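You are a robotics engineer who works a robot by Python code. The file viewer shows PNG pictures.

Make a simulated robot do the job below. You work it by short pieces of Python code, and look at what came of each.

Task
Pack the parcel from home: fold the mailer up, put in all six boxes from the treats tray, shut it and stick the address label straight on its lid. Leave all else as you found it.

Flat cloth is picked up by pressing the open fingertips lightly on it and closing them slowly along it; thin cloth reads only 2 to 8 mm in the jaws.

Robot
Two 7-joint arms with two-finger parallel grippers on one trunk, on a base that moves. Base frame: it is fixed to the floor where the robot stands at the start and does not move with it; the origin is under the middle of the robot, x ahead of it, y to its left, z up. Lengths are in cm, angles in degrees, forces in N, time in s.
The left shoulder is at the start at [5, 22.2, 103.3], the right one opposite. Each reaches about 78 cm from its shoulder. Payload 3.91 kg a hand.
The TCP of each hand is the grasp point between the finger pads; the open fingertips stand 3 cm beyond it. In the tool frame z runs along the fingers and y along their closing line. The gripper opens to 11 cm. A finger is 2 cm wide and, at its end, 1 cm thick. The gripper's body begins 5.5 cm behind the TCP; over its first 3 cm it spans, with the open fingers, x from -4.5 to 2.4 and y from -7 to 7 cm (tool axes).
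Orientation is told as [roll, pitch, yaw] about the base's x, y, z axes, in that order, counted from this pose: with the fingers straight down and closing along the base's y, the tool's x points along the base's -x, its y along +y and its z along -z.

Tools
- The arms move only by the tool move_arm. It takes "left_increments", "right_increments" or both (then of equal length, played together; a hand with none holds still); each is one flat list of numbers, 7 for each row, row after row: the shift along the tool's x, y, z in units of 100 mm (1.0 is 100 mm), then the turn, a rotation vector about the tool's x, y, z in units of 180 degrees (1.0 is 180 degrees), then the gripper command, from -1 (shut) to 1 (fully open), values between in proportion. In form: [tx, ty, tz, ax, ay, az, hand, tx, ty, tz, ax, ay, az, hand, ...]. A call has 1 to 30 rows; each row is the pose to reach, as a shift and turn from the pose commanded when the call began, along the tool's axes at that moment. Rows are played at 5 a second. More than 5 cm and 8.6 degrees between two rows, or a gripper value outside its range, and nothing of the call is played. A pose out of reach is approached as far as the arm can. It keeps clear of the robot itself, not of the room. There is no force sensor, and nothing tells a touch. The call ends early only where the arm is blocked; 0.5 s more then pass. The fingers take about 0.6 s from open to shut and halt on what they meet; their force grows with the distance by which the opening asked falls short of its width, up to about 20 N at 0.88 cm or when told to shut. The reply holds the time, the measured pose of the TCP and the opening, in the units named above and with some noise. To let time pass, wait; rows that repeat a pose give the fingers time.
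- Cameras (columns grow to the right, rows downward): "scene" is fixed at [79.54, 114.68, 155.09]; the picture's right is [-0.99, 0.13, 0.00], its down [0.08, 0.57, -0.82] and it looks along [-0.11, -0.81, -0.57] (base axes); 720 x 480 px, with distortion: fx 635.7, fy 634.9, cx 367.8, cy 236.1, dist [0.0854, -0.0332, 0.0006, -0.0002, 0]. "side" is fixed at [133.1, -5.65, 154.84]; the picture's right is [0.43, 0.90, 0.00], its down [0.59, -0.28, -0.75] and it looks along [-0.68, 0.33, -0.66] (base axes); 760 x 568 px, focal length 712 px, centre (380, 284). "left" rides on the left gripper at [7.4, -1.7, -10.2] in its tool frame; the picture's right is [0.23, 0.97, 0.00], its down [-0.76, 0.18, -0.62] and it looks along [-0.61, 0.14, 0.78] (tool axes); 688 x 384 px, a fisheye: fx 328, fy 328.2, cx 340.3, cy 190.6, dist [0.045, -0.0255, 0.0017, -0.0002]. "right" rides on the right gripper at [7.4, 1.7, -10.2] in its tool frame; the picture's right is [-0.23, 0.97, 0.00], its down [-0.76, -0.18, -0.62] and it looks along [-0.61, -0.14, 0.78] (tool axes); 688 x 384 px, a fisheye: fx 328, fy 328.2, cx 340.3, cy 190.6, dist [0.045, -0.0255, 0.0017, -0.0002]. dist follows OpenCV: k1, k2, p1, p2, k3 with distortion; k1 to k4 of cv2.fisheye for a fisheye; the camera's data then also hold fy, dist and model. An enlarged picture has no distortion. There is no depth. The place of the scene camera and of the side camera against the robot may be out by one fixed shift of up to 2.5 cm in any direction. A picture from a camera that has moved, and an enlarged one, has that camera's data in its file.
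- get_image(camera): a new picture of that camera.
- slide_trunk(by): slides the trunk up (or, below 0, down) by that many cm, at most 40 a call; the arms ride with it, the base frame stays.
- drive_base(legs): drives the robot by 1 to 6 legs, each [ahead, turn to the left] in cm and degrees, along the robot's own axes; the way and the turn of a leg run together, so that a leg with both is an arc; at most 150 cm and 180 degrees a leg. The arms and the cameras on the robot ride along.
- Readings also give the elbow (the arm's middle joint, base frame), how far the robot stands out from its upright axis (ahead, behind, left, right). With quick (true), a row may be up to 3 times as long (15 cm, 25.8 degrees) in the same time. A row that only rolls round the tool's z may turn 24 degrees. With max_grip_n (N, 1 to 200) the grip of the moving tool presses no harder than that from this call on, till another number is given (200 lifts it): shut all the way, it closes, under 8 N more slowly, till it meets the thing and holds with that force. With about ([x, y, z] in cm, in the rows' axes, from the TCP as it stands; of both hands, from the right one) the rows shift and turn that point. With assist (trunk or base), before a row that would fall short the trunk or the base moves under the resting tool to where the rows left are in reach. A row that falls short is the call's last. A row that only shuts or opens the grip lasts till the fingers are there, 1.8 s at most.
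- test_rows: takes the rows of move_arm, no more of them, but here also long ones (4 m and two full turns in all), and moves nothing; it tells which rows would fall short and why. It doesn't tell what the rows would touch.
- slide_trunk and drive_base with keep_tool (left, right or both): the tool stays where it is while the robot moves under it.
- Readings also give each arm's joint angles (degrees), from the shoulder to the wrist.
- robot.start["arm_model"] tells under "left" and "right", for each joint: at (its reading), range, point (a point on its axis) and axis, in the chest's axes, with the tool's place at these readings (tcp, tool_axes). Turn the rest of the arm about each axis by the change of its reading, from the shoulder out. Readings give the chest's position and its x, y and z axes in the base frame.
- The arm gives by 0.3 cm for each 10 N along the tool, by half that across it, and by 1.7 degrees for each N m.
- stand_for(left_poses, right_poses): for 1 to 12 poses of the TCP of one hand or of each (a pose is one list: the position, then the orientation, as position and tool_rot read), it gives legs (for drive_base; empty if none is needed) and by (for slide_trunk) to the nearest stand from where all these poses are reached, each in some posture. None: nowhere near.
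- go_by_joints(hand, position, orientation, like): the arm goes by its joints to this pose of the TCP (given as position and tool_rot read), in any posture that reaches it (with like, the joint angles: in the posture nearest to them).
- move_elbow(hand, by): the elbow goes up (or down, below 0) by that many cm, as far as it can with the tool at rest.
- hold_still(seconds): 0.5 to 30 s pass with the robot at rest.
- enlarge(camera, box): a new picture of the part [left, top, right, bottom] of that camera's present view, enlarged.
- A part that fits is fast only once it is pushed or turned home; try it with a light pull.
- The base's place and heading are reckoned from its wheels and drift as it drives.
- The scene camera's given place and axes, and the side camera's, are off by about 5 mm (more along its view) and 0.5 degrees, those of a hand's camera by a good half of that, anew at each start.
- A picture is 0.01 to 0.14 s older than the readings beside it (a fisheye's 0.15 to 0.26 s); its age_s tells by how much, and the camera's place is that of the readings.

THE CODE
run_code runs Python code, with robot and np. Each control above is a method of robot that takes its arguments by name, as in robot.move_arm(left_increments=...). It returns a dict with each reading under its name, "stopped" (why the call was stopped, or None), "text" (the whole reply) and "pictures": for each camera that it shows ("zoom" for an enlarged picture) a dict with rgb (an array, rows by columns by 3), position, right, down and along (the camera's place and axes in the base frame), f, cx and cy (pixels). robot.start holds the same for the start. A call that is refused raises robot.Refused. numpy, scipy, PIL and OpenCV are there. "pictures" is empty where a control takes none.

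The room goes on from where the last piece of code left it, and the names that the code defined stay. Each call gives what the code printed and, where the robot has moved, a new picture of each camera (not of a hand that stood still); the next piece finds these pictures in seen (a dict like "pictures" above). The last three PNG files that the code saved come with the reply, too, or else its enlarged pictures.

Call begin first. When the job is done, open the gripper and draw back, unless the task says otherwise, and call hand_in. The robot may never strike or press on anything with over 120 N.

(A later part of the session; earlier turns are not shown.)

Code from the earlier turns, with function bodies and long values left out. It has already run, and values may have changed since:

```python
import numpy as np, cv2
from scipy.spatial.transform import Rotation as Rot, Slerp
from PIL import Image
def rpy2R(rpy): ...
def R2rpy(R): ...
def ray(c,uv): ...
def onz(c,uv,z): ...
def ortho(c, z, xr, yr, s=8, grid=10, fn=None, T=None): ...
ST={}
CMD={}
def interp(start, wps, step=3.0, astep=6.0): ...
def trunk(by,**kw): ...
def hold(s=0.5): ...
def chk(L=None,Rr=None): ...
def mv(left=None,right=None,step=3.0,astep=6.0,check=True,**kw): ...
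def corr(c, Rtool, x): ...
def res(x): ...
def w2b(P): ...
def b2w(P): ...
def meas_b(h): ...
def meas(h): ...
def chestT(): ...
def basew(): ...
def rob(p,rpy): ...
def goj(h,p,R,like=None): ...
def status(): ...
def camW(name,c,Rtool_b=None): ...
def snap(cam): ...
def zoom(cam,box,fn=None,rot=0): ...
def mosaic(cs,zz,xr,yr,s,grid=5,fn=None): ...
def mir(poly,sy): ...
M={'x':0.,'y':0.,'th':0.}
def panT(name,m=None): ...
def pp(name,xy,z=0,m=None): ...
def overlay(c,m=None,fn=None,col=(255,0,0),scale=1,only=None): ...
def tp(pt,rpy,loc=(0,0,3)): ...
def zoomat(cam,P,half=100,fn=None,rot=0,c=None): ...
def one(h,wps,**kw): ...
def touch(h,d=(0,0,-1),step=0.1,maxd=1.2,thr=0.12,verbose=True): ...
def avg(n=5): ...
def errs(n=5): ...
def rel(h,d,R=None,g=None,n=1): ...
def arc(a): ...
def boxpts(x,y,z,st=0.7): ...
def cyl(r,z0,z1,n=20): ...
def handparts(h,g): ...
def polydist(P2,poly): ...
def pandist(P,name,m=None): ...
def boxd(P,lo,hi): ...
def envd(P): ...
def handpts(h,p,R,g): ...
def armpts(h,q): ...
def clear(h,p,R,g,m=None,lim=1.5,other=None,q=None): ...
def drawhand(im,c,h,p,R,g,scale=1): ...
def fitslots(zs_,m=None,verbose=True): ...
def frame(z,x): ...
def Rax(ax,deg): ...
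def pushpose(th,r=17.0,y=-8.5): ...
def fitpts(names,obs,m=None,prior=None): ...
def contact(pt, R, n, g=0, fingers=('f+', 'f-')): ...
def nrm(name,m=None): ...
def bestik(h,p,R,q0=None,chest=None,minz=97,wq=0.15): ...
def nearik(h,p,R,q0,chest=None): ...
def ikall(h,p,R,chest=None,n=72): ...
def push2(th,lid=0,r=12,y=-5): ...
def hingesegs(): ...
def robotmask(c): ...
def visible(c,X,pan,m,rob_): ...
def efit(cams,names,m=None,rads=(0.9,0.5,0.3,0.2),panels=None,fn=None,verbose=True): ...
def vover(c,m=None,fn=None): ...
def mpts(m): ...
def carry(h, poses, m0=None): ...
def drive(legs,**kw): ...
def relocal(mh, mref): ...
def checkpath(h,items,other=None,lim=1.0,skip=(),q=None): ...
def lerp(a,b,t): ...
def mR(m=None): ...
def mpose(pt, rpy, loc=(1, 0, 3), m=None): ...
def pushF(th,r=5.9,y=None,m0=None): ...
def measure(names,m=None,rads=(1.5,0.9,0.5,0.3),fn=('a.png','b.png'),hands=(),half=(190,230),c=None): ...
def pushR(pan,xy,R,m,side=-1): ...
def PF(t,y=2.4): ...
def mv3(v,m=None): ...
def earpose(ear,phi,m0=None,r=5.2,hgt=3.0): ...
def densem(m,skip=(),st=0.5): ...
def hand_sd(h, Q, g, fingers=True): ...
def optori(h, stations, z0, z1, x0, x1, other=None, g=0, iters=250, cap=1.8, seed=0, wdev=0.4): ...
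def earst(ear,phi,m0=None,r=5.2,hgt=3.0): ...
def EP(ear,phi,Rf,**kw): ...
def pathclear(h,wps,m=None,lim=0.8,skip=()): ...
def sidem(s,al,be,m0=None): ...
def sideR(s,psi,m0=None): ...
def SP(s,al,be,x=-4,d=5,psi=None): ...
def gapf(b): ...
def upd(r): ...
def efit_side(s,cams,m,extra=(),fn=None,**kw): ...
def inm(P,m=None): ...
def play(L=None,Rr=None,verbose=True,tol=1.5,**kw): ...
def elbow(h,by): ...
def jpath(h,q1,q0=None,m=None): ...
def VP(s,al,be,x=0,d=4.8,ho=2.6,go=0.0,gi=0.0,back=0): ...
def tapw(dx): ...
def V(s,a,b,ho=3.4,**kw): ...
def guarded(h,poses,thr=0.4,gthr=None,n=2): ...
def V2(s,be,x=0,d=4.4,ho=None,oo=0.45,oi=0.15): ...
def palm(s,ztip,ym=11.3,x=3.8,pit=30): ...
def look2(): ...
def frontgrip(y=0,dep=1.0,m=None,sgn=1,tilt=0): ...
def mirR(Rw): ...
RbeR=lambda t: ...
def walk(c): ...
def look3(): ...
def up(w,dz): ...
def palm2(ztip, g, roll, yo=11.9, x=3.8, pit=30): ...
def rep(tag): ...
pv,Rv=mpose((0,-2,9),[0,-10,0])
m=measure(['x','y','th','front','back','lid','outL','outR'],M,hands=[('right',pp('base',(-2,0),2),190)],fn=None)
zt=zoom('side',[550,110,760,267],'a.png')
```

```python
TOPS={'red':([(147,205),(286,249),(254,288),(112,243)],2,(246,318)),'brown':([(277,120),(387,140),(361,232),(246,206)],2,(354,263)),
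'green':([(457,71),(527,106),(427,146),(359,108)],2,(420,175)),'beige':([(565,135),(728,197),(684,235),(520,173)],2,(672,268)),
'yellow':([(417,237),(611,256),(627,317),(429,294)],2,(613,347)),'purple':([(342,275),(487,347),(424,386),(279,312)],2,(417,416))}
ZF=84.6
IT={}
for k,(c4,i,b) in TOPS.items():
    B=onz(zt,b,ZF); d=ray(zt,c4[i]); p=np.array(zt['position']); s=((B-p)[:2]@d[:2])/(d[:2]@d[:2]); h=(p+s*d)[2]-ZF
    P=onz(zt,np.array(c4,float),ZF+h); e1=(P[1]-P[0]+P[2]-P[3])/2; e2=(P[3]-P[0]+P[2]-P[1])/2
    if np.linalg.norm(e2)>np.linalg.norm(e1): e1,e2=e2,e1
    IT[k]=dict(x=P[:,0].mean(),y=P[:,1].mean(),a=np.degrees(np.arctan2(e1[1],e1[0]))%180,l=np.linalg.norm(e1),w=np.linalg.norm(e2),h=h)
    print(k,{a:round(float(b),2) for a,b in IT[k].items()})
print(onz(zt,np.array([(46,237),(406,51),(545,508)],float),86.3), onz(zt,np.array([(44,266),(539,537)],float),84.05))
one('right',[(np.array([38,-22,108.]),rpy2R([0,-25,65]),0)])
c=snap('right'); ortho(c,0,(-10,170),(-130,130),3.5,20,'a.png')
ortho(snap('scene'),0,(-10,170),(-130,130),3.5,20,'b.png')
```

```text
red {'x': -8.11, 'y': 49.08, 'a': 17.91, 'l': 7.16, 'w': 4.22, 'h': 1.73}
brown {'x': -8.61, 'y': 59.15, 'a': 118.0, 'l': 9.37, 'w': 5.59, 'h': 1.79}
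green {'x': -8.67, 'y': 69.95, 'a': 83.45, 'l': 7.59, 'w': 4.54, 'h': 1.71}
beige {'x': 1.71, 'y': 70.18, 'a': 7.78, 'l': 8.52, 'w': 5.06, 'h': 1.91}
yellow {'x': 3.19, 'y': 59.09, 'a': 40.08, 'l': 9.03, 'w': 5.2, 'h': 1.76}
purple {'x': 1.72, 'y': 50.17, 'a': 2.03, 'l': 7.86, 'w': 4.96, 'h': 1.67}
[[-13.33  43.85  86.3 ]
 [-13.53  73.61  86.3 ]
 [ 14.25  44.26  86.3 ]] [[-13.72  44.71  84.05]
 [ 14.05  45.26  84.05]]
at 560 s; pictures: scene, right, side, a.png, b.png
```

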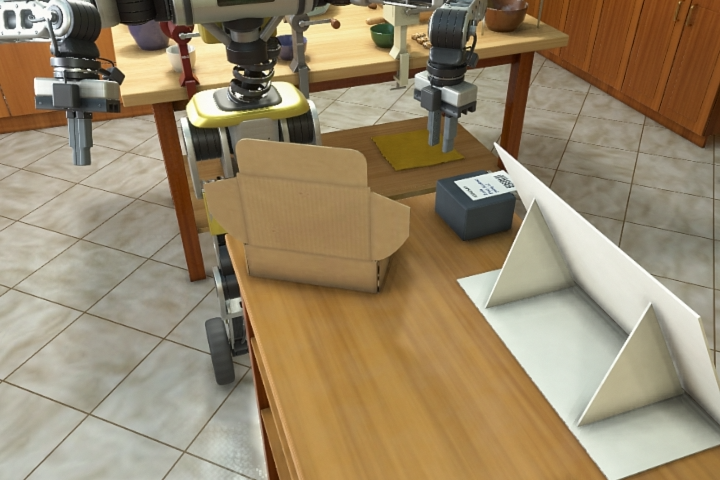

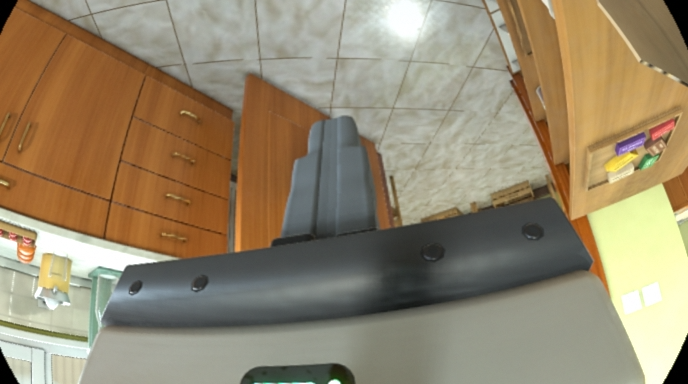

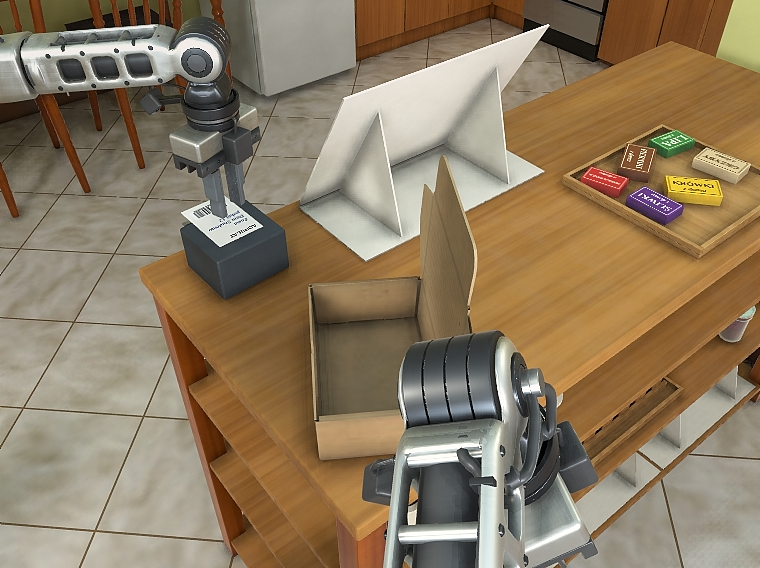

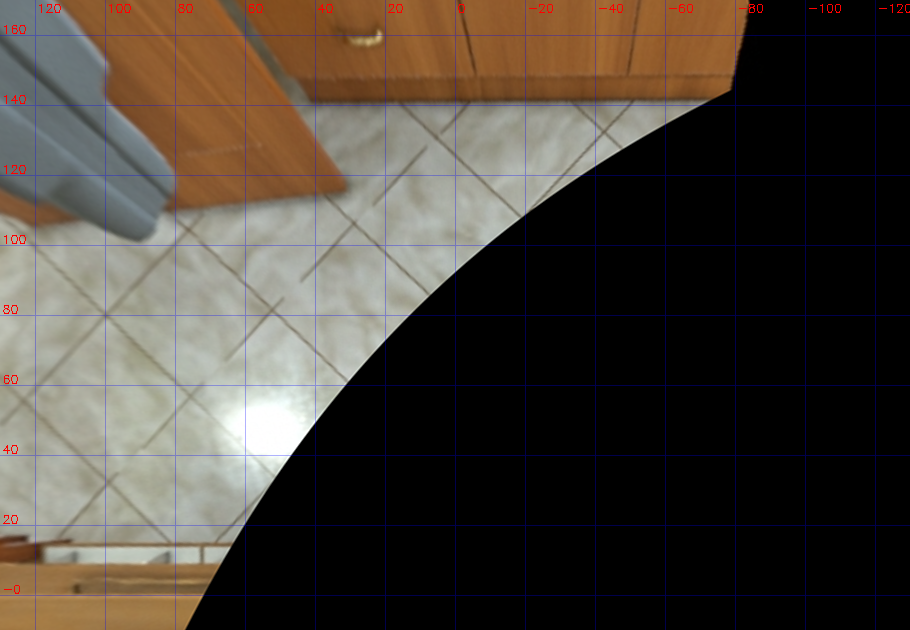

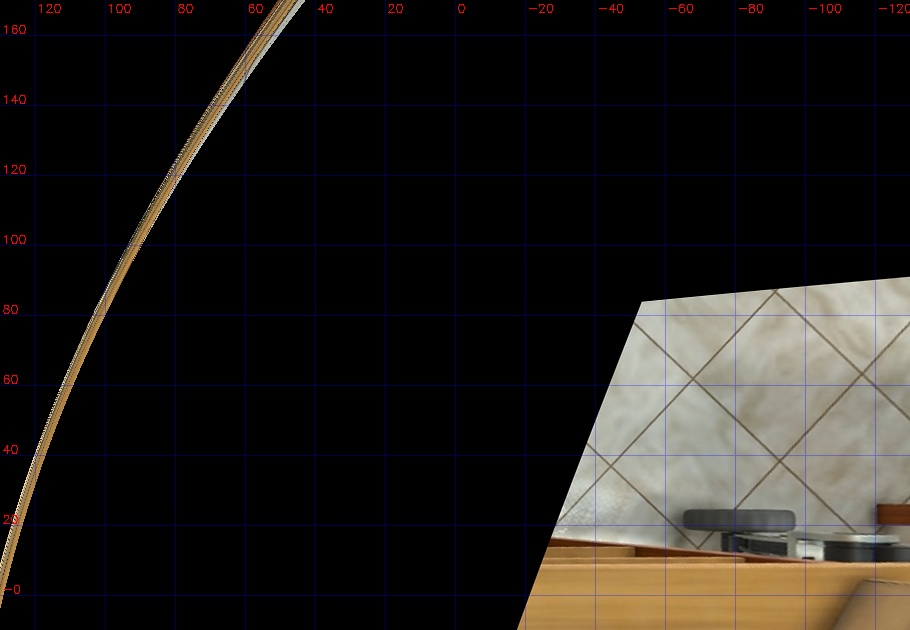

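```python
c0,C0=chestT(); b=basew(); 
def chest_at(x,y,hd,z):
    Rz=Rot.from_euler('z',hd-b_[2],degrees=True).as_matrix(); off=c0_-np.array([b_[0],b_[1],0]); off[2]=0
    return np.array([x,y,z])+Rz@off,Rz@C0_
c0_,C0_,b_=c0.copy(),C0.copy(),b.copy()
Mf=dict(M,x=3,y=20,th=180)
def margin(h,p,R,ch):
    Q,E,mg=ikall(h,p,R,ch,n=36)
    if len(Q)==0: return -99
    ok=E[:,2]>97
    return mg[ok].max() if ok.any() else -50
for st in [(47,22,180,112),(47,22,195,112),(48,26,205,112),(48,30,215,112),(48,26,205,118)]:
    ch=chest_at(*st); o=[]
    for k,it in IT.items():
        o.append((k,[round(margin('right',np.array([it['x'],it['y'],88.]),rpy2R([0,0,it['a']+f]),ch)) for f in(0,180)]))
    o.append(('place',[round(margin('right',*mpose((1.5,y,0.5),[0,0,0],(0,0,3),Mf),ch)) for y in(-6.5,0,6.5)]))
    print(st,o)
items=[]
for t in np.linspace(0,1,6):
    m=dict(M,x=M['x']+(3-M['x'])*t,y=M['y']+(-9-M['y'])*t,th=M['th']+(180-M['th'])*t)
    p,R=frontgrip(-3,1.8,m,1); items.append((round(m['th']),p,R,0.3,m))
checkpath('right',items,lim=3,skip=('front',),q=np.array([96,-10,-124,57,111,-65,5.]))
```

```text
(47, 22, 180, 112) [('red', [37, 37]), ('brown', [35, 35]), ('green', [29, 29]), ('beige', [35, 35]), ('yellow', [37, 37]), ('purple', [35, 35]), ('place', [36, 31, 19])]
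(47, 22, 195, 112) [('red', [37, 37]), ('brown', [36, 36]), ('green', [39, 39]), ('beige', [44, 44]), ('yellow', [37, 37]), ('purple', [31, 31]), ('place', [35, 39, 37])]
(48, 26, 205, 112) [('red', [33, 33]), ('brown', [35, 35]), ('green', [43, 43]), ('beige', [42, 42]), ('yellow', [30, 30]), ('purple', [26, 26]), ('place', [36, 37, 38])]
(48, 30, 215, 112) [('red', [43, 43]), ('brown', [42, 42]), ('green', [41, 41]), ('beige', [40, 40]), ('yellow', [22, 22]), ('purple', [19, 19]), ('place', [32, 36, 39])]
(48, 26, 205, 118) [('red', [40, 40]), ('brown', [42, 42]), ('green', [45, 45]), ('beige', [41, 41]), ('yellow', [33, 33]), ('purple', [30, 30]), ('place', [39, 38, 42])]
58 [  0.5 -19.1  89.6] [  97.   -5. -125.   66.  110.  -61.    6.] mg 18 elb [ 22. -33. 122.] ['f+-base 2.4', 'f+-table 2.6', 'f--base 2.3', 'f--table 2.6']
82 [  4.2 -18.7  89.6] [  97.    3. -124.   73.  106.  -60.  -19.] mg 23 elb [ 26. -33. 122.] ['f+-base 2.4', 'f+-table 2.6', 'f--base 2.3', 'f--table 2.6']
107 [  7.6 -16.8  89.6] [  95.    8. -122.   72.  104.  -61.  -48.] mg 25 elb [ 29. -33. 121.] ['f+-base 2.4', 'f+-table 2.6', 'f--base 2.3', 'f--table 2.6']
131 [ 10.1 -13.7  89.6] [  93.   10. -120.   64.  106.  -63.  -82.] mg 27 elb [ 29. -33. 120.] ['f+-base 2.4', 'f+-table 2.6', 'f--base 2.3', 'f--table 2.6']
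156 [11.2 -9.9 89.6] [  88.    6. -115.   47.  108.  -68. -118.] mg 29 elb [ 27. -33. 118.] ['f+-base 2.4', 'f+-table 2.6', 'f--base 2.3', 'f--table 2.6']
180 unreachable
at 560 s; pictures: none, as the robot has not moved
```

```python
one('left',[(np.array([-24,-26,106.]),rpy2R([0,0,60]),2.5)])
p,R=frontgrip(0,1.9,M,1)
w=[(np.array([20,-26,106.]),rpy2R([0,-10,110]),3),(p-R[:,2]*10,R,3.0)]
pathclear('right',w); one('right',w)
m=measure(['x','y','th','back','lid'],hands=[('right',p,110)],fn=('a.png',))
M.update(x=m['x'],y=m['y'],th=m['th'])
p,R=frontgrip(0,1.9,M,1)
tgt=(3,-11,180)
ps=[tuple(np.array([M['x'],M['y'],M['th']])*(1-t)+np.array(tgt)*t) for t in np.linspace(0,1,29)[1:]]
Wp=[frontgrip(0,1.9,dict(M,x=a,y=b,th=c_),1)+(0,) for a,b,c_ in ps]
print(chk(None,interp(CMD['right'],[(p,R,3)]+Wp,3,6))[1][:500]); status()
```

```text
right path clearance min 5.2 at 43/44 
{'x': 2.07, 'y': -10.88, 'th': 57.8, 'back': 87.26, 'lid': -0.76} n 239 med 0.39
every row is in reach
left p [-23.95 -26.09 105.92] rpy [ 0.3  0.3 59.6] open 2.54 err [ 0.05 -0.09 -0.08] J [92.7, 61.8, -83.1, 109.5, 94.2, -98.6, 18.1] elb [-44. -46. 121.]
right p [ -2.22 -17.66  99.69] rpy [ -1.9  -0.1 147.7] open 3.0 err [0.05 0.16 0.15] J [85.9, -3.3, -85.2, 60.5, 82.0, -92.6, 5.5] elb [ 22. -33. 118.]
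base [  3.7  -66.96  89.52] chest z 119.73 t 565.6
at 566 s; pictures: scene, right, left, side, a.png
```

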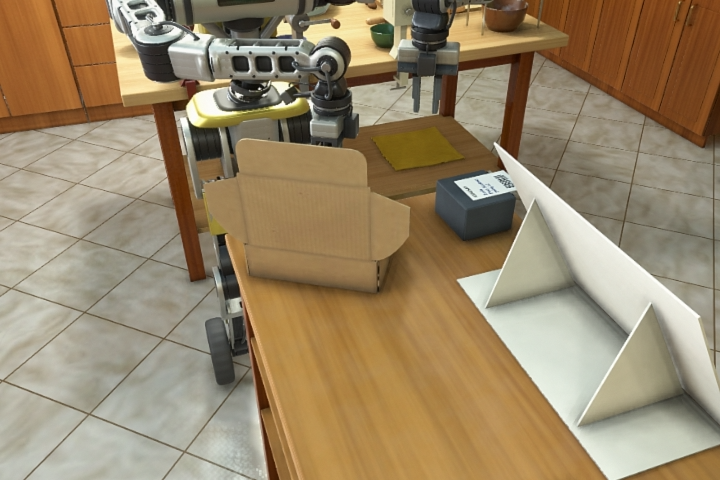

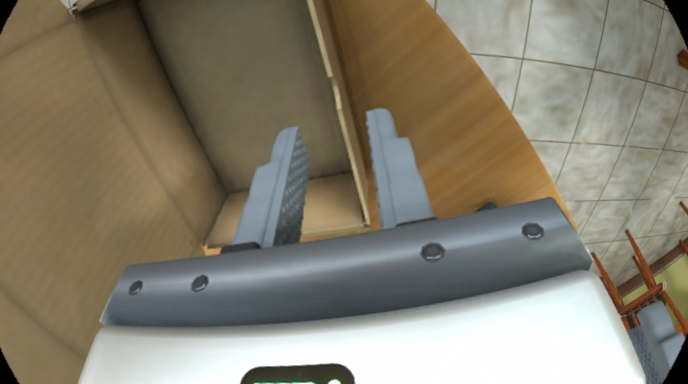

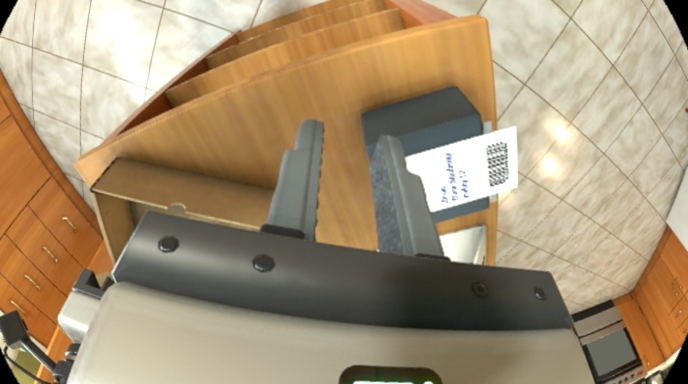

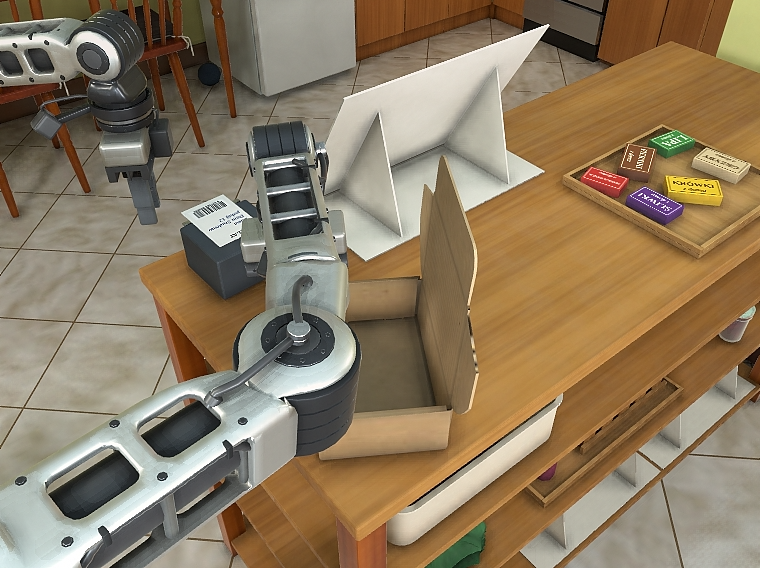

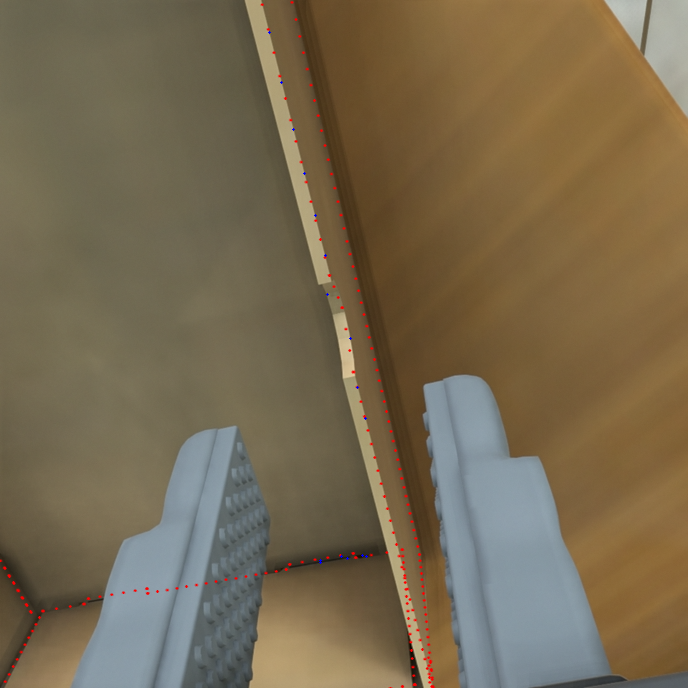

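```python
one('right',[(p,R,3.0)],step=2)
one('right',[(p,R,0,4)],check=False)
print(ST['right_opening'],(meas('right')[0]-CMD['right'][0])@mR())
one('right',Wp,astep=4.5)
M.update(x=tgt[0],y=tgt[1],th=tgt[2])
print(ST['right_opening'],(meas('right')[0]-CMD['right'][0])@mR())
one('right',[rel('right',[0,0,0],None,2.6,3)],check=False)
one('right',[rel('right',[0.3,-1.5,9],None,2.6),(np.array([22,-24,104.]),rpy2R([0,0,200]),2.6),(np.array([26,-28,108.]),rpy2R([0,-10,120]),0)])
m=measure(['x','y','th','front','back','lid'])
status()
```

```text
0.25 [ 0.17 -0.08  0.23]
0.28 [-0.14  0.09  0.18]
{'x': 2.98, 'y': -10.56, 'th': 179.56, 'front': 89.18, 'back': 88.36, 'lid': -2.34} n 237 med 0.36
left p [-23.97 -26.12 105.87] rpy [ 0.2  0.3 59.6] open 2.54 err [ 0.03 -0.12 -0.13] J [95.2, 61.8, -85.2, 109.4, 95.3, -98.3, 18.1] elb [-44. -46. 121.]
right p [ 25.96 -28.08 108.02] rpy [  0.1 -10.2 119.6] open 0.0 err [-0.04 -0.08  0.02] J [105.8, 61.8, -92.6, 120.4, 97.3, -87.0, 29.1] elb [ 51. -48. 123.]
base [  3.7  -66.96  89.52] chest z 119.19 t 582.0
at 582 s; pictures: scene, right, side, a.png, b.png
```

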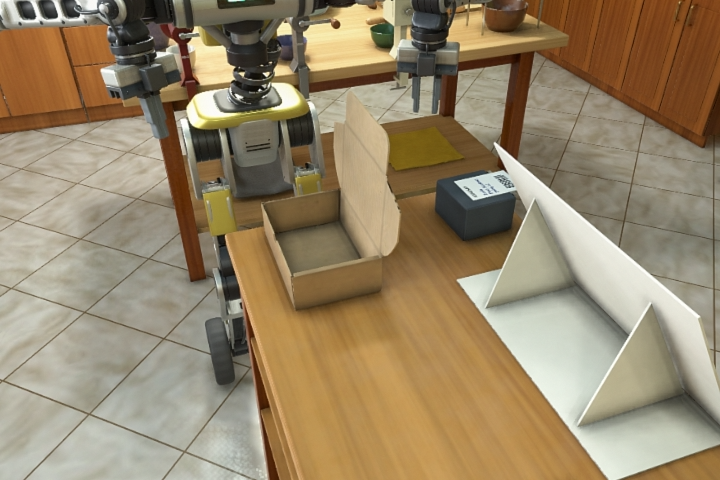

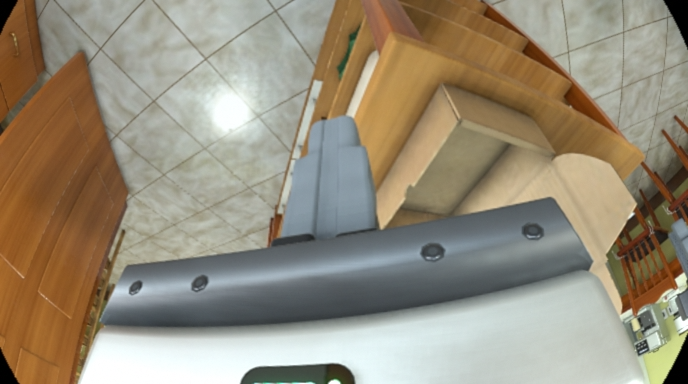

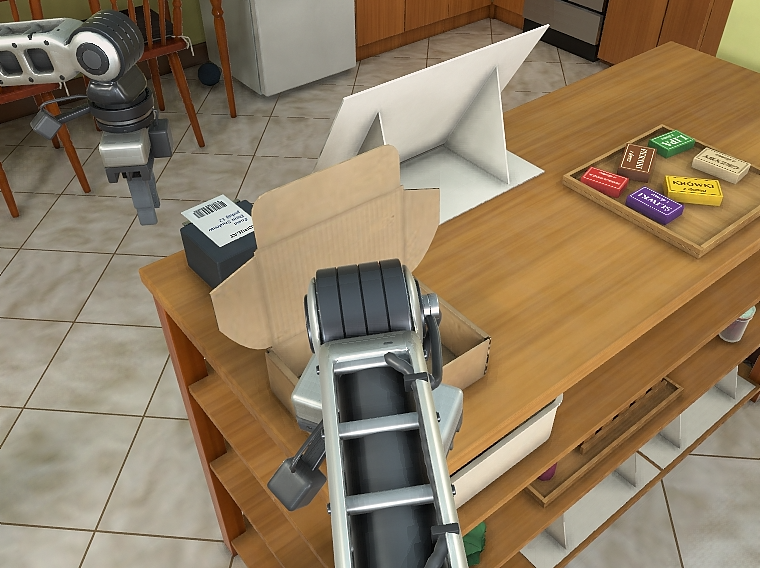

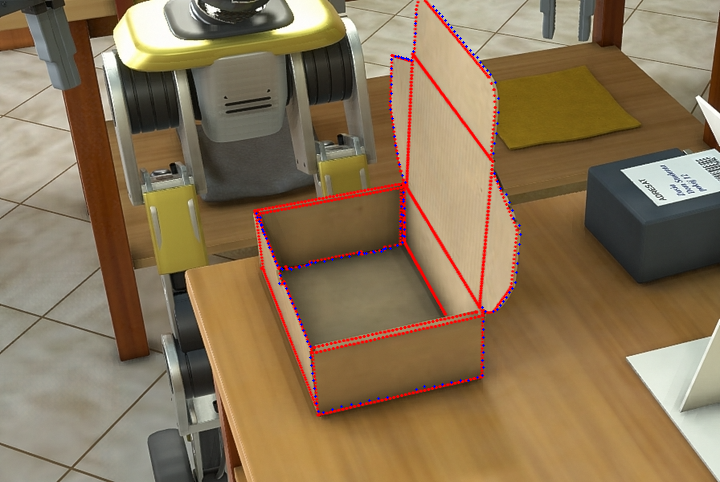

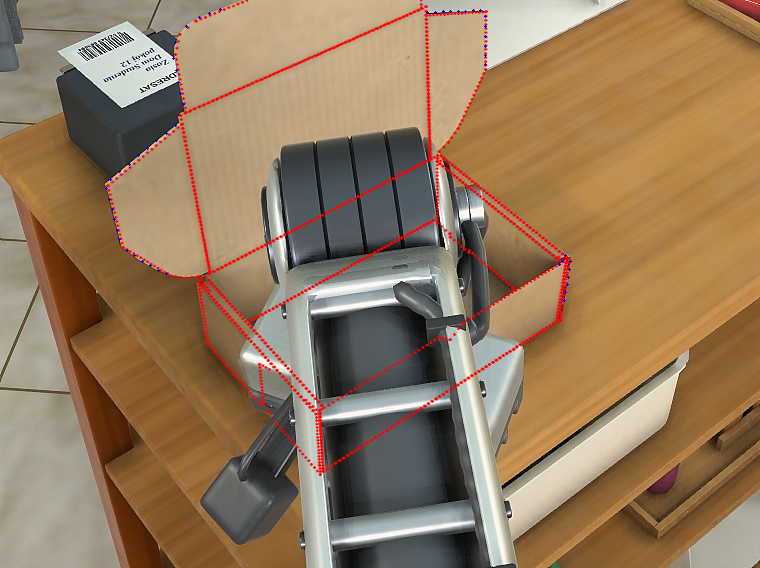

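```python
M.update({k:m[k] for k in ['x','y','th','front','back','lid']})
print(ST['trunk travel left (down, up)'])
mv(left=[(np.array([-16,-26,112.]),rpy2R([0,-40,80]),0)],right=[(np.array([20,-24,112.]),rpy2R([0,-50,100]),0)]) if False else None
one('left',[(np.array([-24,-28,112.]),rpy2R([0,-25,75]),0)])
one('right',[(np.array([24,-24,112.]),rpy2R([0,-55,100]),0)])
up_=min(10,ST['trunk travel left (down, up)'][1]-0.5); trunk(up_)
status(); print(ST['stands out'])
```

```text
[-43.8, 4.5]
stopped None chest [89.05, -34.27, 123.45] [-47.8, 0.5]
left p [-24.01 -28.11 116.37] rpy [  0.2 -24.8  74.6] open 0.02 err [0. 0. 0.] J [100.6, 76.8, -78.6, 127.8, 90.4, -85.8, 36.8] elb [-47. -54. 126.]
right p [ 24.12 -24.07 116.49] rpy [  0.1 -54.9 100. ] open 0.0 err [0. 0. 0.] J [101.2, 70.3, -91.5, 140.6, 49.3, -67.6, 69.4] elb [ 53. -51. 125.]
base [  3.7  -66.96  89.52] chest z 123.45 t 586.9
[46.6, 29.3, 57.1, 55.3]
at 587 s; pictures: scene, right, left, side
```

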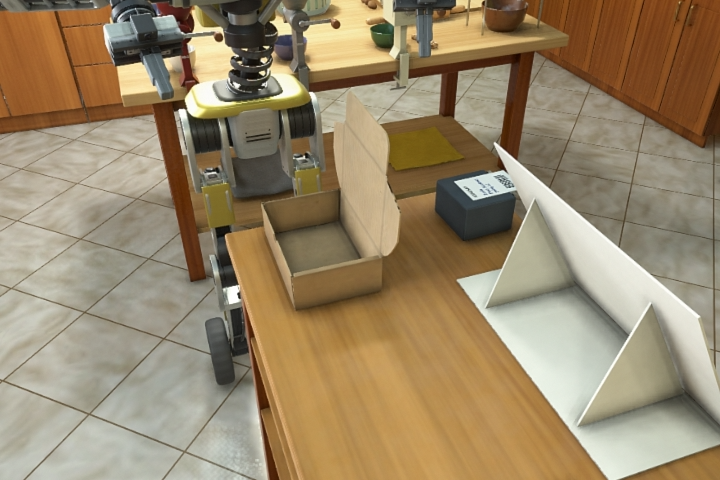

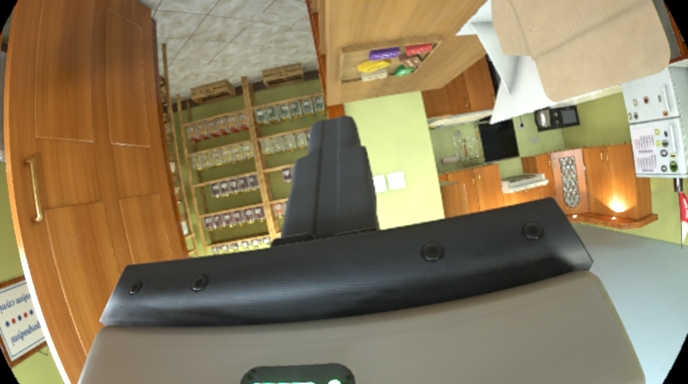

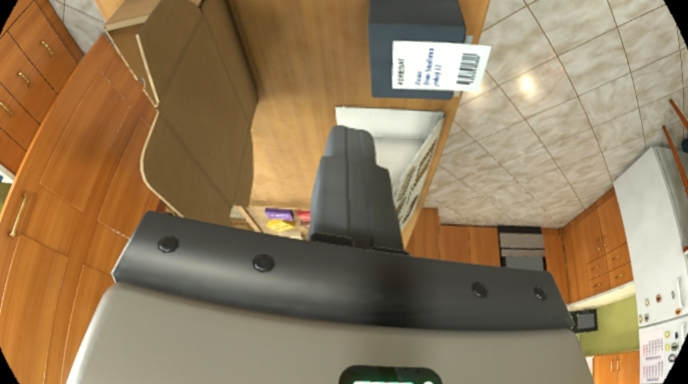

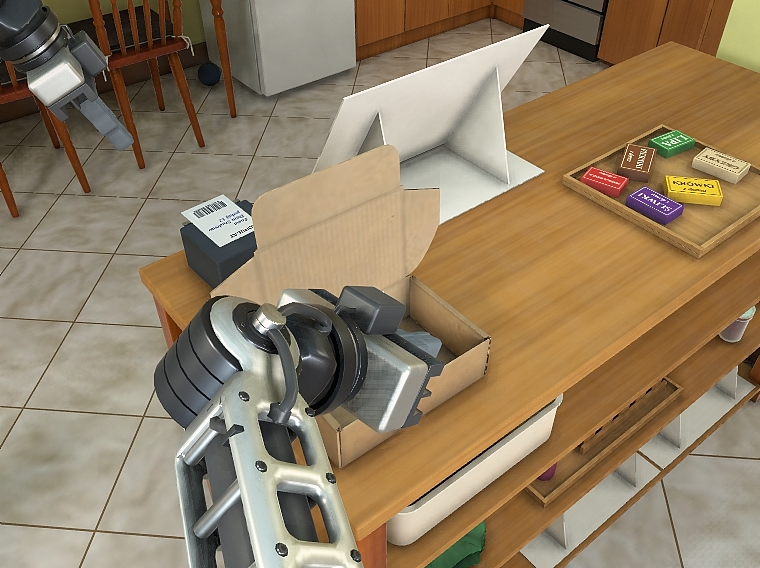

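```python
one('left',[rob((46,24,123),[0,-45,-10])+(0,)])
one('right',[rob((50,-12,120),[0,-70,15])+(0,)])
status()
elbow('right',-22)
status(); print(ST['stands out'])
```

```text
left p [-19.87 -20.74 123.15] rpy [ -0.  -45.   79.6] open 0.02 err [0.05 0.01 0.15] J [102.1, 66.0, -74.9, 122.8, 75.2, -78.7, 48.2] elb [-45. -49. 127.]
right p [ 16.02 -17.09 120.03] rpy [ -0.1 -70.3 104.4] open 0.0 err [-0.09 -0.03  0.03] J [97.8, 51.8, -91.5, 128.9, 28.9, -64.4, 79.4] elb [ 48. -43. 126.]
base [  3.7  -66.96  89.52] chest z 123.37 t 589.6
None [41.8, 23.5, -26.6, 129.0, 17.5, -85.7, 29.7] [ 37.13 -42.81 104.  ]
left p [-19.9  -20.74 123.13] rpy [ -0.  -45.   79.6] open 0.02 err [0.02 0.02 0.13] J [102.2, 66.3, -75.7, 123.1, 74.9, -78.1, 48.5] elb [-45. -49. 127.]
right p [ 16.08 -17.09 119.94] rpy [  0.  -70.3 104.5] open 0.0 err [-0.03 -0.03 -0.06] J [41.8, 23.5, -26.6, 129.0, 17.5, -85.7, 29.7] elb [ 37. -43. 104.]
base [  3.7  -66.96  89.52] chest z 123.54 t 591.6
[53.7, 29.3, 55.2, 40.0]
at 592 s; pictures: scene, right, left, side
```

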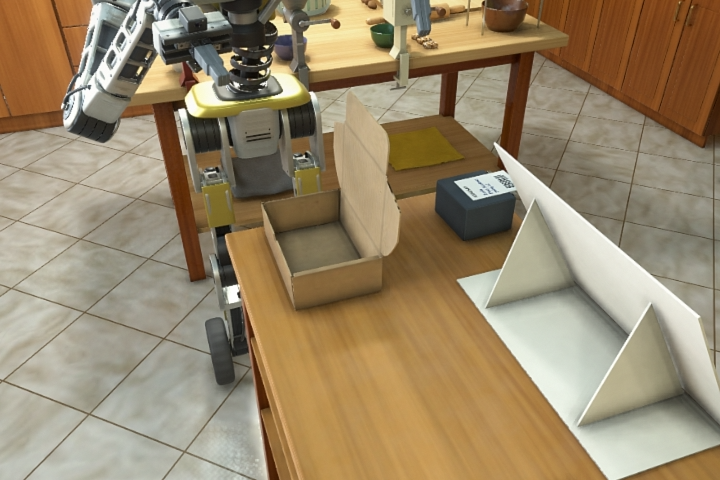

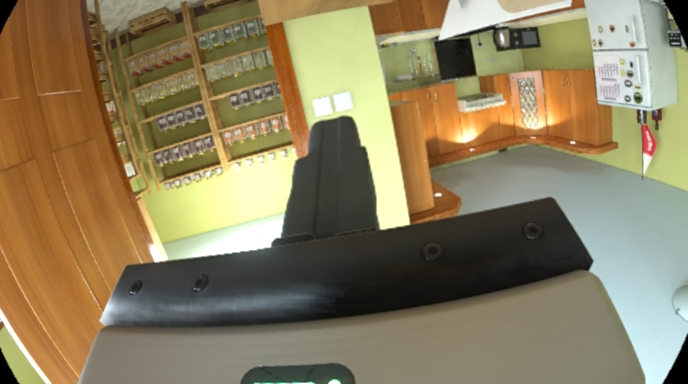

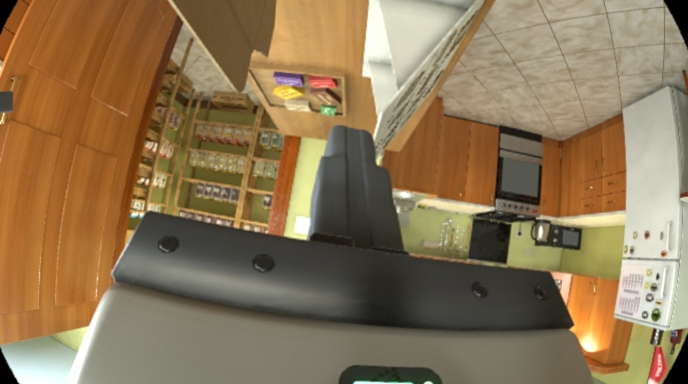

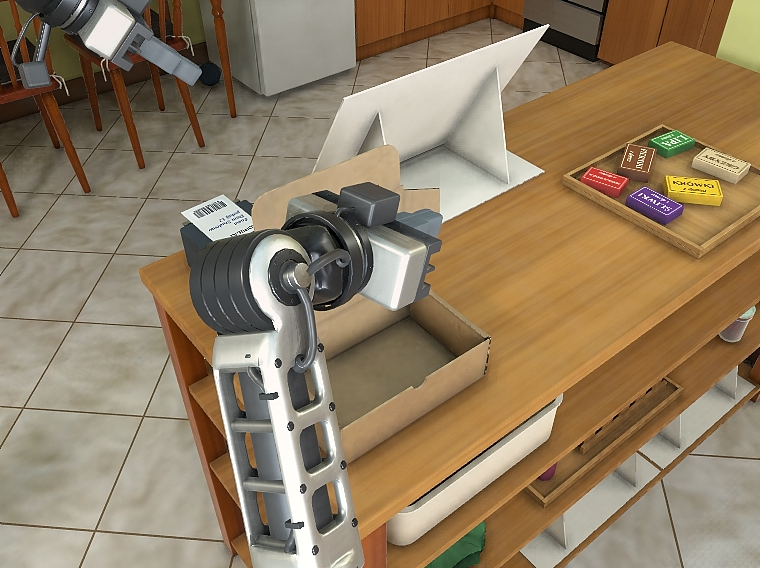

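```python
drive([[6,0],[0,-60]])
status()
```

```text
stopped None base W [  3.67 -61.45  30.72] out [53.7, 29.3, 55.2, 40.1]
left p [ 31.69 -17.69 123.14] rpy [ -0.  -45.   20.4] open 0.02 err [0. 0. 0.] J [102.2, 66.2, -75.6, 123.1, 74.8, -78.2, 48.6] elb [ -5. -11. 127.]
right p [ 53.37 -46.65 120.  ] rpy [ -0.1 -70.4  45.1] open 0.0 err [0. 0. 0.] J [41.8, 23.6, -26.8, 129.1, 17.4, -85.5, 29.9] elb [ 42. -78. 104.]
base [  3.67 -61.45  30.72] chest z 123.55 t 595.2
at 595 s; pictures: scene, right, left, side
```

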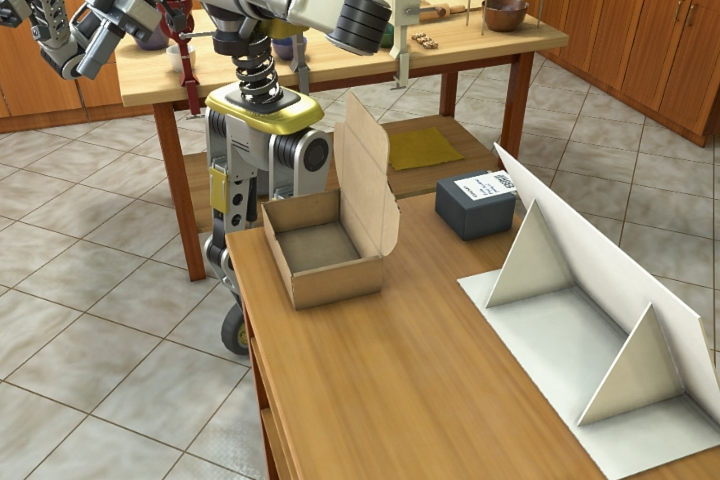

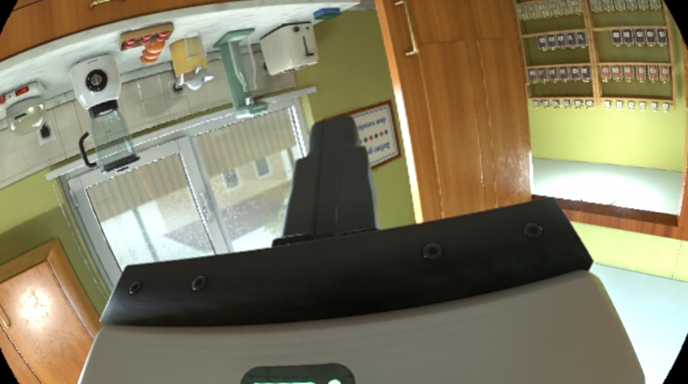

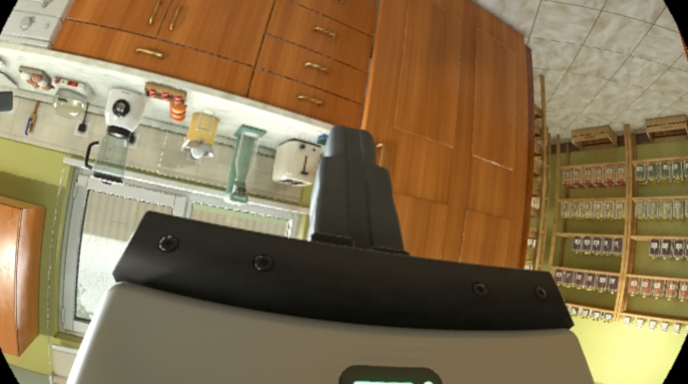

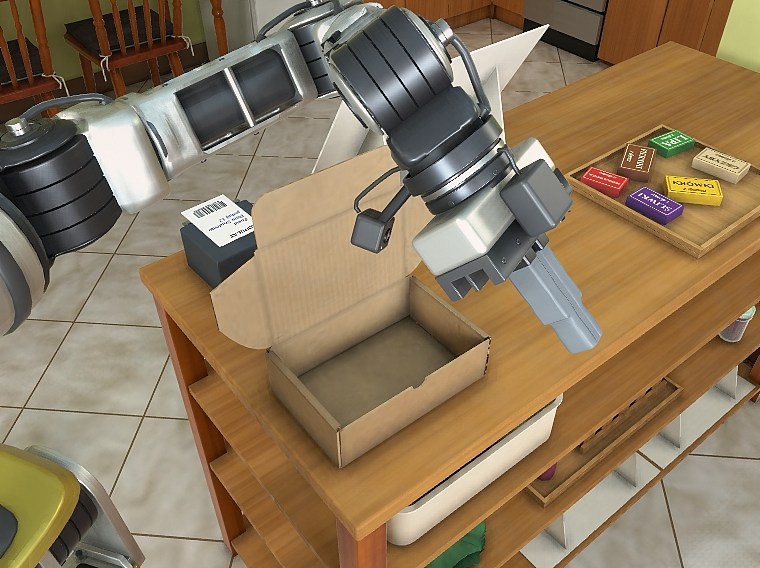

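```python
drive([[0,-26],[54,0]])
b=basew()
drive([[0,90-b[2]]])
b=basew()
drive([[22-b[1],0]])
b=basew()
drive([[0,183-b[2]]])
status()
```

```text
stopped None base W [ 57.07 -57.16   4.62] out [53.7, 29.3, 55.2, 40.1]
stopped None base W [ 57.04 -57.37  88.82] out [53.8, 29.3, 55.1, 40.1]
stopped None base W [58.05 22.05 88.92] out [53.9, 29.3, 55.2, 40.1]
stopped None base W [  57.87   22.08 -177.98] out [53.8, 29.3, 55.1, 40.1]
left p [ 12.39  -3.19 123.19] rpy [  0.  -45.  172.2] open 0.02 err [0. 0. 0.] J [102.0, 66.1, -75.4, 123.1, 74.8, -78.3, 48.6] elb [ 42. -27. 127.]
right p [  7.06  32.51 120.06] rpy [   0.1  -70.4 -163. ] open 0.0 err [0. 0. 0.] J [41.8, 23.6, -26.8, 128.9, 17.4, -85.4, 29.8] elb [ 32.  55. 104.]
base [  57.87   22.08 -177.98] chest z 123.58 t 612.6
at 613 s; pictures: scene, right, left, side
```

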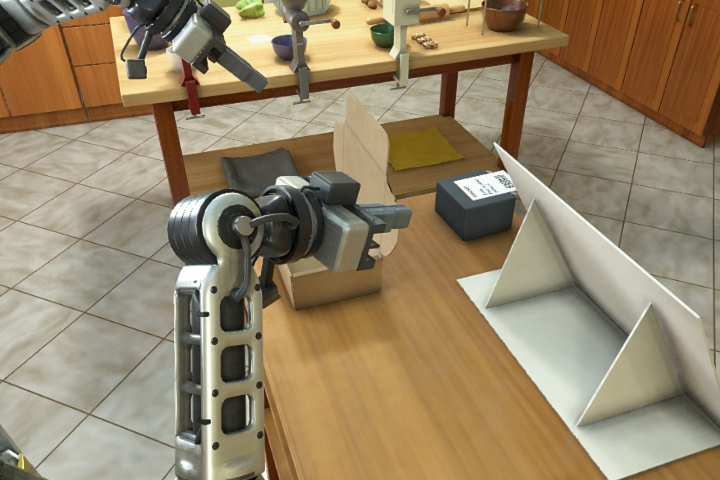

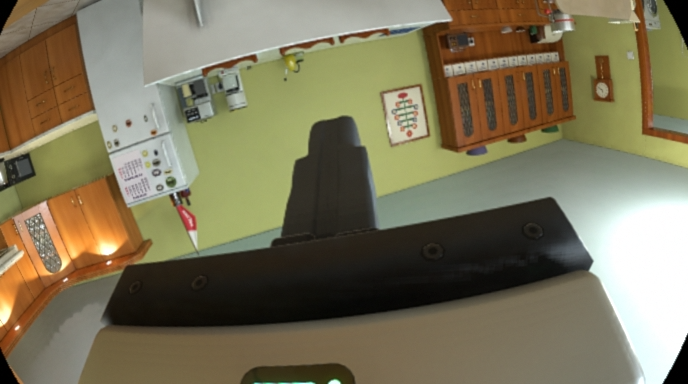

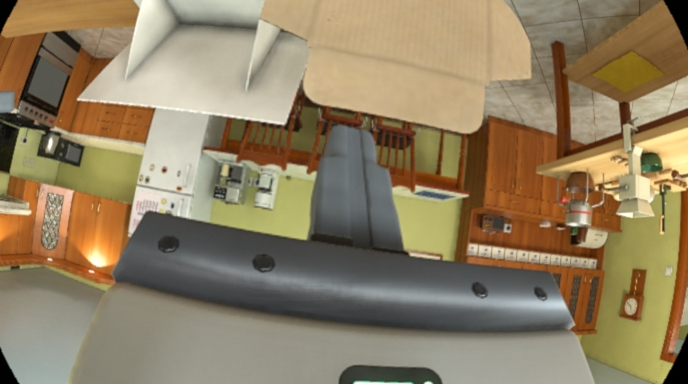

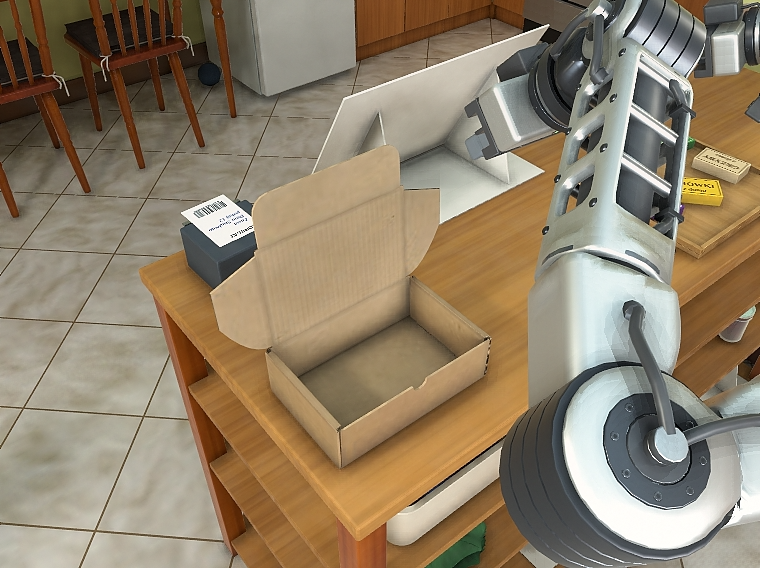

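```python
drive([[9,0]])
mv(left=[(np.array([12,-6,114.]),rpy2R([0,-12,180]),6)],right=[(np.array([8,30,114.]),rpy2R([0,-15,190]),6)])
trunk(-8)
status()
mref=efit([zoomat('scene',[3,-10,95],190),zoomat('side',[3,-10,92],230)],['x','y','th','back','lid'],M,rads=(1.0,0.5,0.3),fn=None)
cl=zoomat('left',pp('base',(0,0),3),190)
mh=efit([cl],['x','y','th'],mref,rads=(2.5,1.5,0.9,0.5,0.3),fn=['a.png'])
```

```text
stopped None base W [  49.08   21.95 -177.78] out [53.9, 29.3, 55.2, 40.0]
stopped None chest [117.3, 61.89, 115.71] [-39.8, 8.5]
left p [ 12.14  -5.95 106.15] rpy [ -0.3 -11.9 179.8] open 6.02 err [0. 0. 0.] J [98.1, 68.6, -79.5, 124.7, 93.2, -95.9, 53.8] elb [ 33. -28. 118.]
right p [  7.94  29.95 106.18] rpy [  -0.2  -15.4 -170.2] open 6.01 err [0. 0. 0.] J [75.6, 28.6, -55.8, 116.8, 73.9, -115.4, 69.2] elb [ 16.  55. 110.]
base [  49.03   21.95 -177.78] chest z 115.71 t 618.0
{'x': 3.24, 'y': -10.58, 'th': 179.6, 'back': 86.33, 'lid': -0.27} n 137 med 0.31
{'x': 2.01, 'y': -7.91, 'th': 177.43} n 75 med 0.73
at 618 s; pictures: scene, right, left, side, a.png
```

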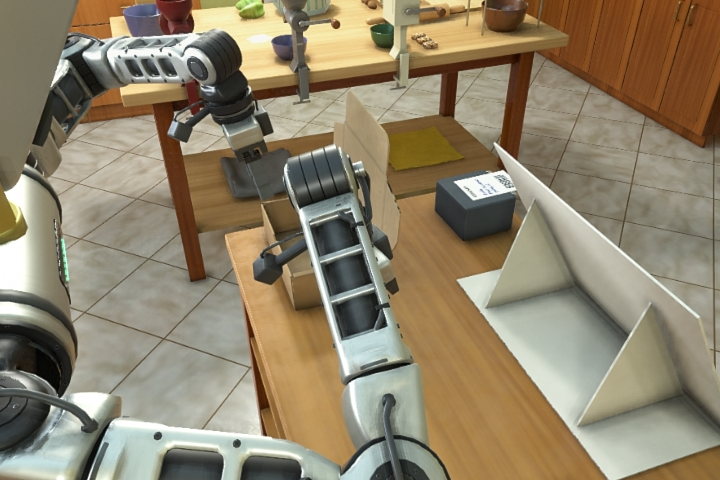

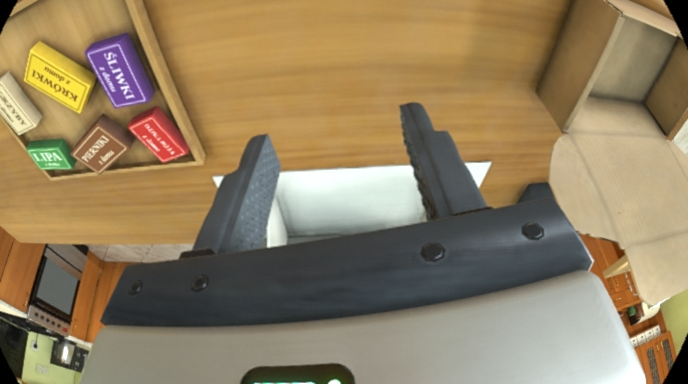

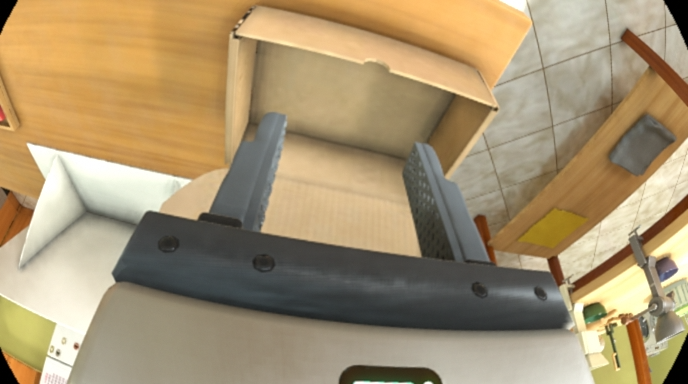

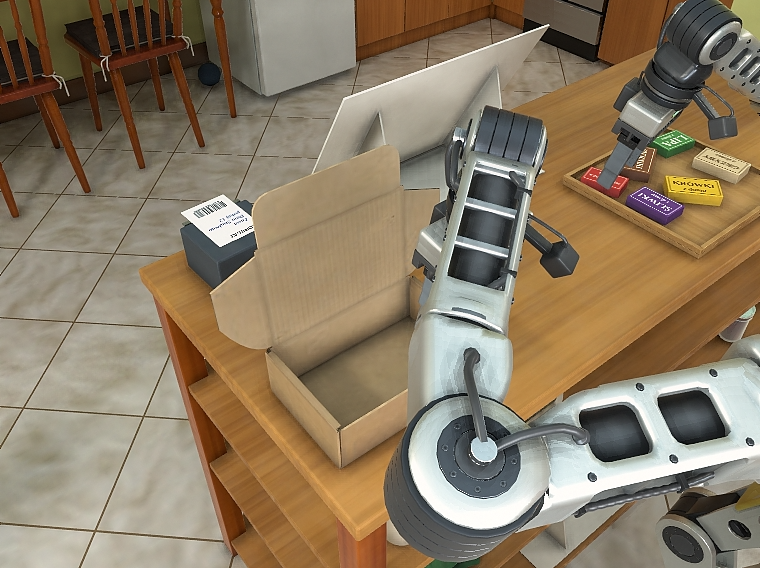

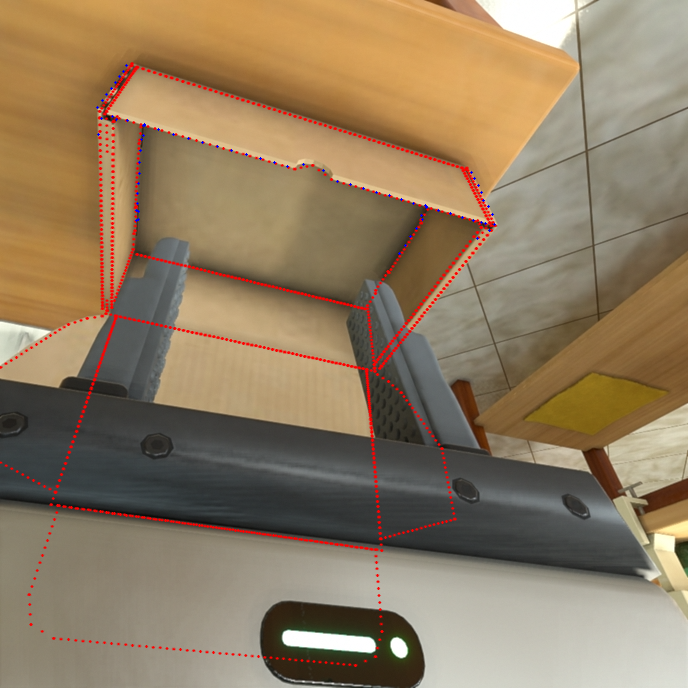

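```python
M.update(x=3.05,y=-10.57,th=179.58,back=87.5,lid=-1.4,front=88.5)
relocal(mh,M)
p,R=frontgrip(-4,1.9,M,-1)
print(R2rpy(R))
one('left',[(np.array([11,-7,104.]),rpy2R([0,0,130]),3),(p-R[:,2]*12,R,3)])
cl=zoomat('left',pp('base',(-2,0),3),190); cr=zoomat('right',pp('base',(0,0),6),70)
mh=efit([cl,cr],['x','y','th'],M,rads=(0.9,0.5,0.3),fn=['a.png','b.png'])
c=snap('right')
im=ortho(c,86.5,(-18,20),(40,80),18,5)
def drawit(im,xr,yr,s):
    for k,it in IT.items():
        a=np.radians(it['a']); u=np.array([np.cos(a),np.sin(a)]); v=np.array([-u[1],u[0]])
        P=np.array([[it['x'],it['y']]+u*it['l']/2*i+v*it['w']/2*j for i,j in[(1,1),(1,-1),(-1,-1),(-1,1)]])
        cv2.polylines(im,[np.c_[(yr[1]-P[:,1])*s,(xr[1]-P[:,0])*s].round().astype(np.int32)],True,(0,255,255),1)
    return im
Image.fromarray(drawit(im,(-18,20),(40,80),18)).save('c.png'); status()
```

```text
[ 1.5  -0.   89.58]
{'x': 2.98, 'y': -10.29, 'th': 179.25} n 147 med 0.74
left p [ 11.28  -6.61 101.4 ] rpy [ 1.6  0.  89.7] open 3.02 err [ 0.05  0.02 -0.14] J [93.9, 60.3, -84.2, 115.5, 94.5, -96.5, -39.1] elb [ 31. -27. 117.]
right p [  7.51  27.46 106.01] rpy [  -0.2  -15.1 -168. ] open 6.01 err [-0.04 -0.02 -0.17] J [76.3, 28.3, -55.5, 116.4, 74.5, -115.9, 69.2] elb [ 15.  54. 110.]
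base [  48.91   21.03 -175.63] chest z 115.22 t 621.6
at 622 s; pictures: scene, left, side, a.png, b.png, c.png
```

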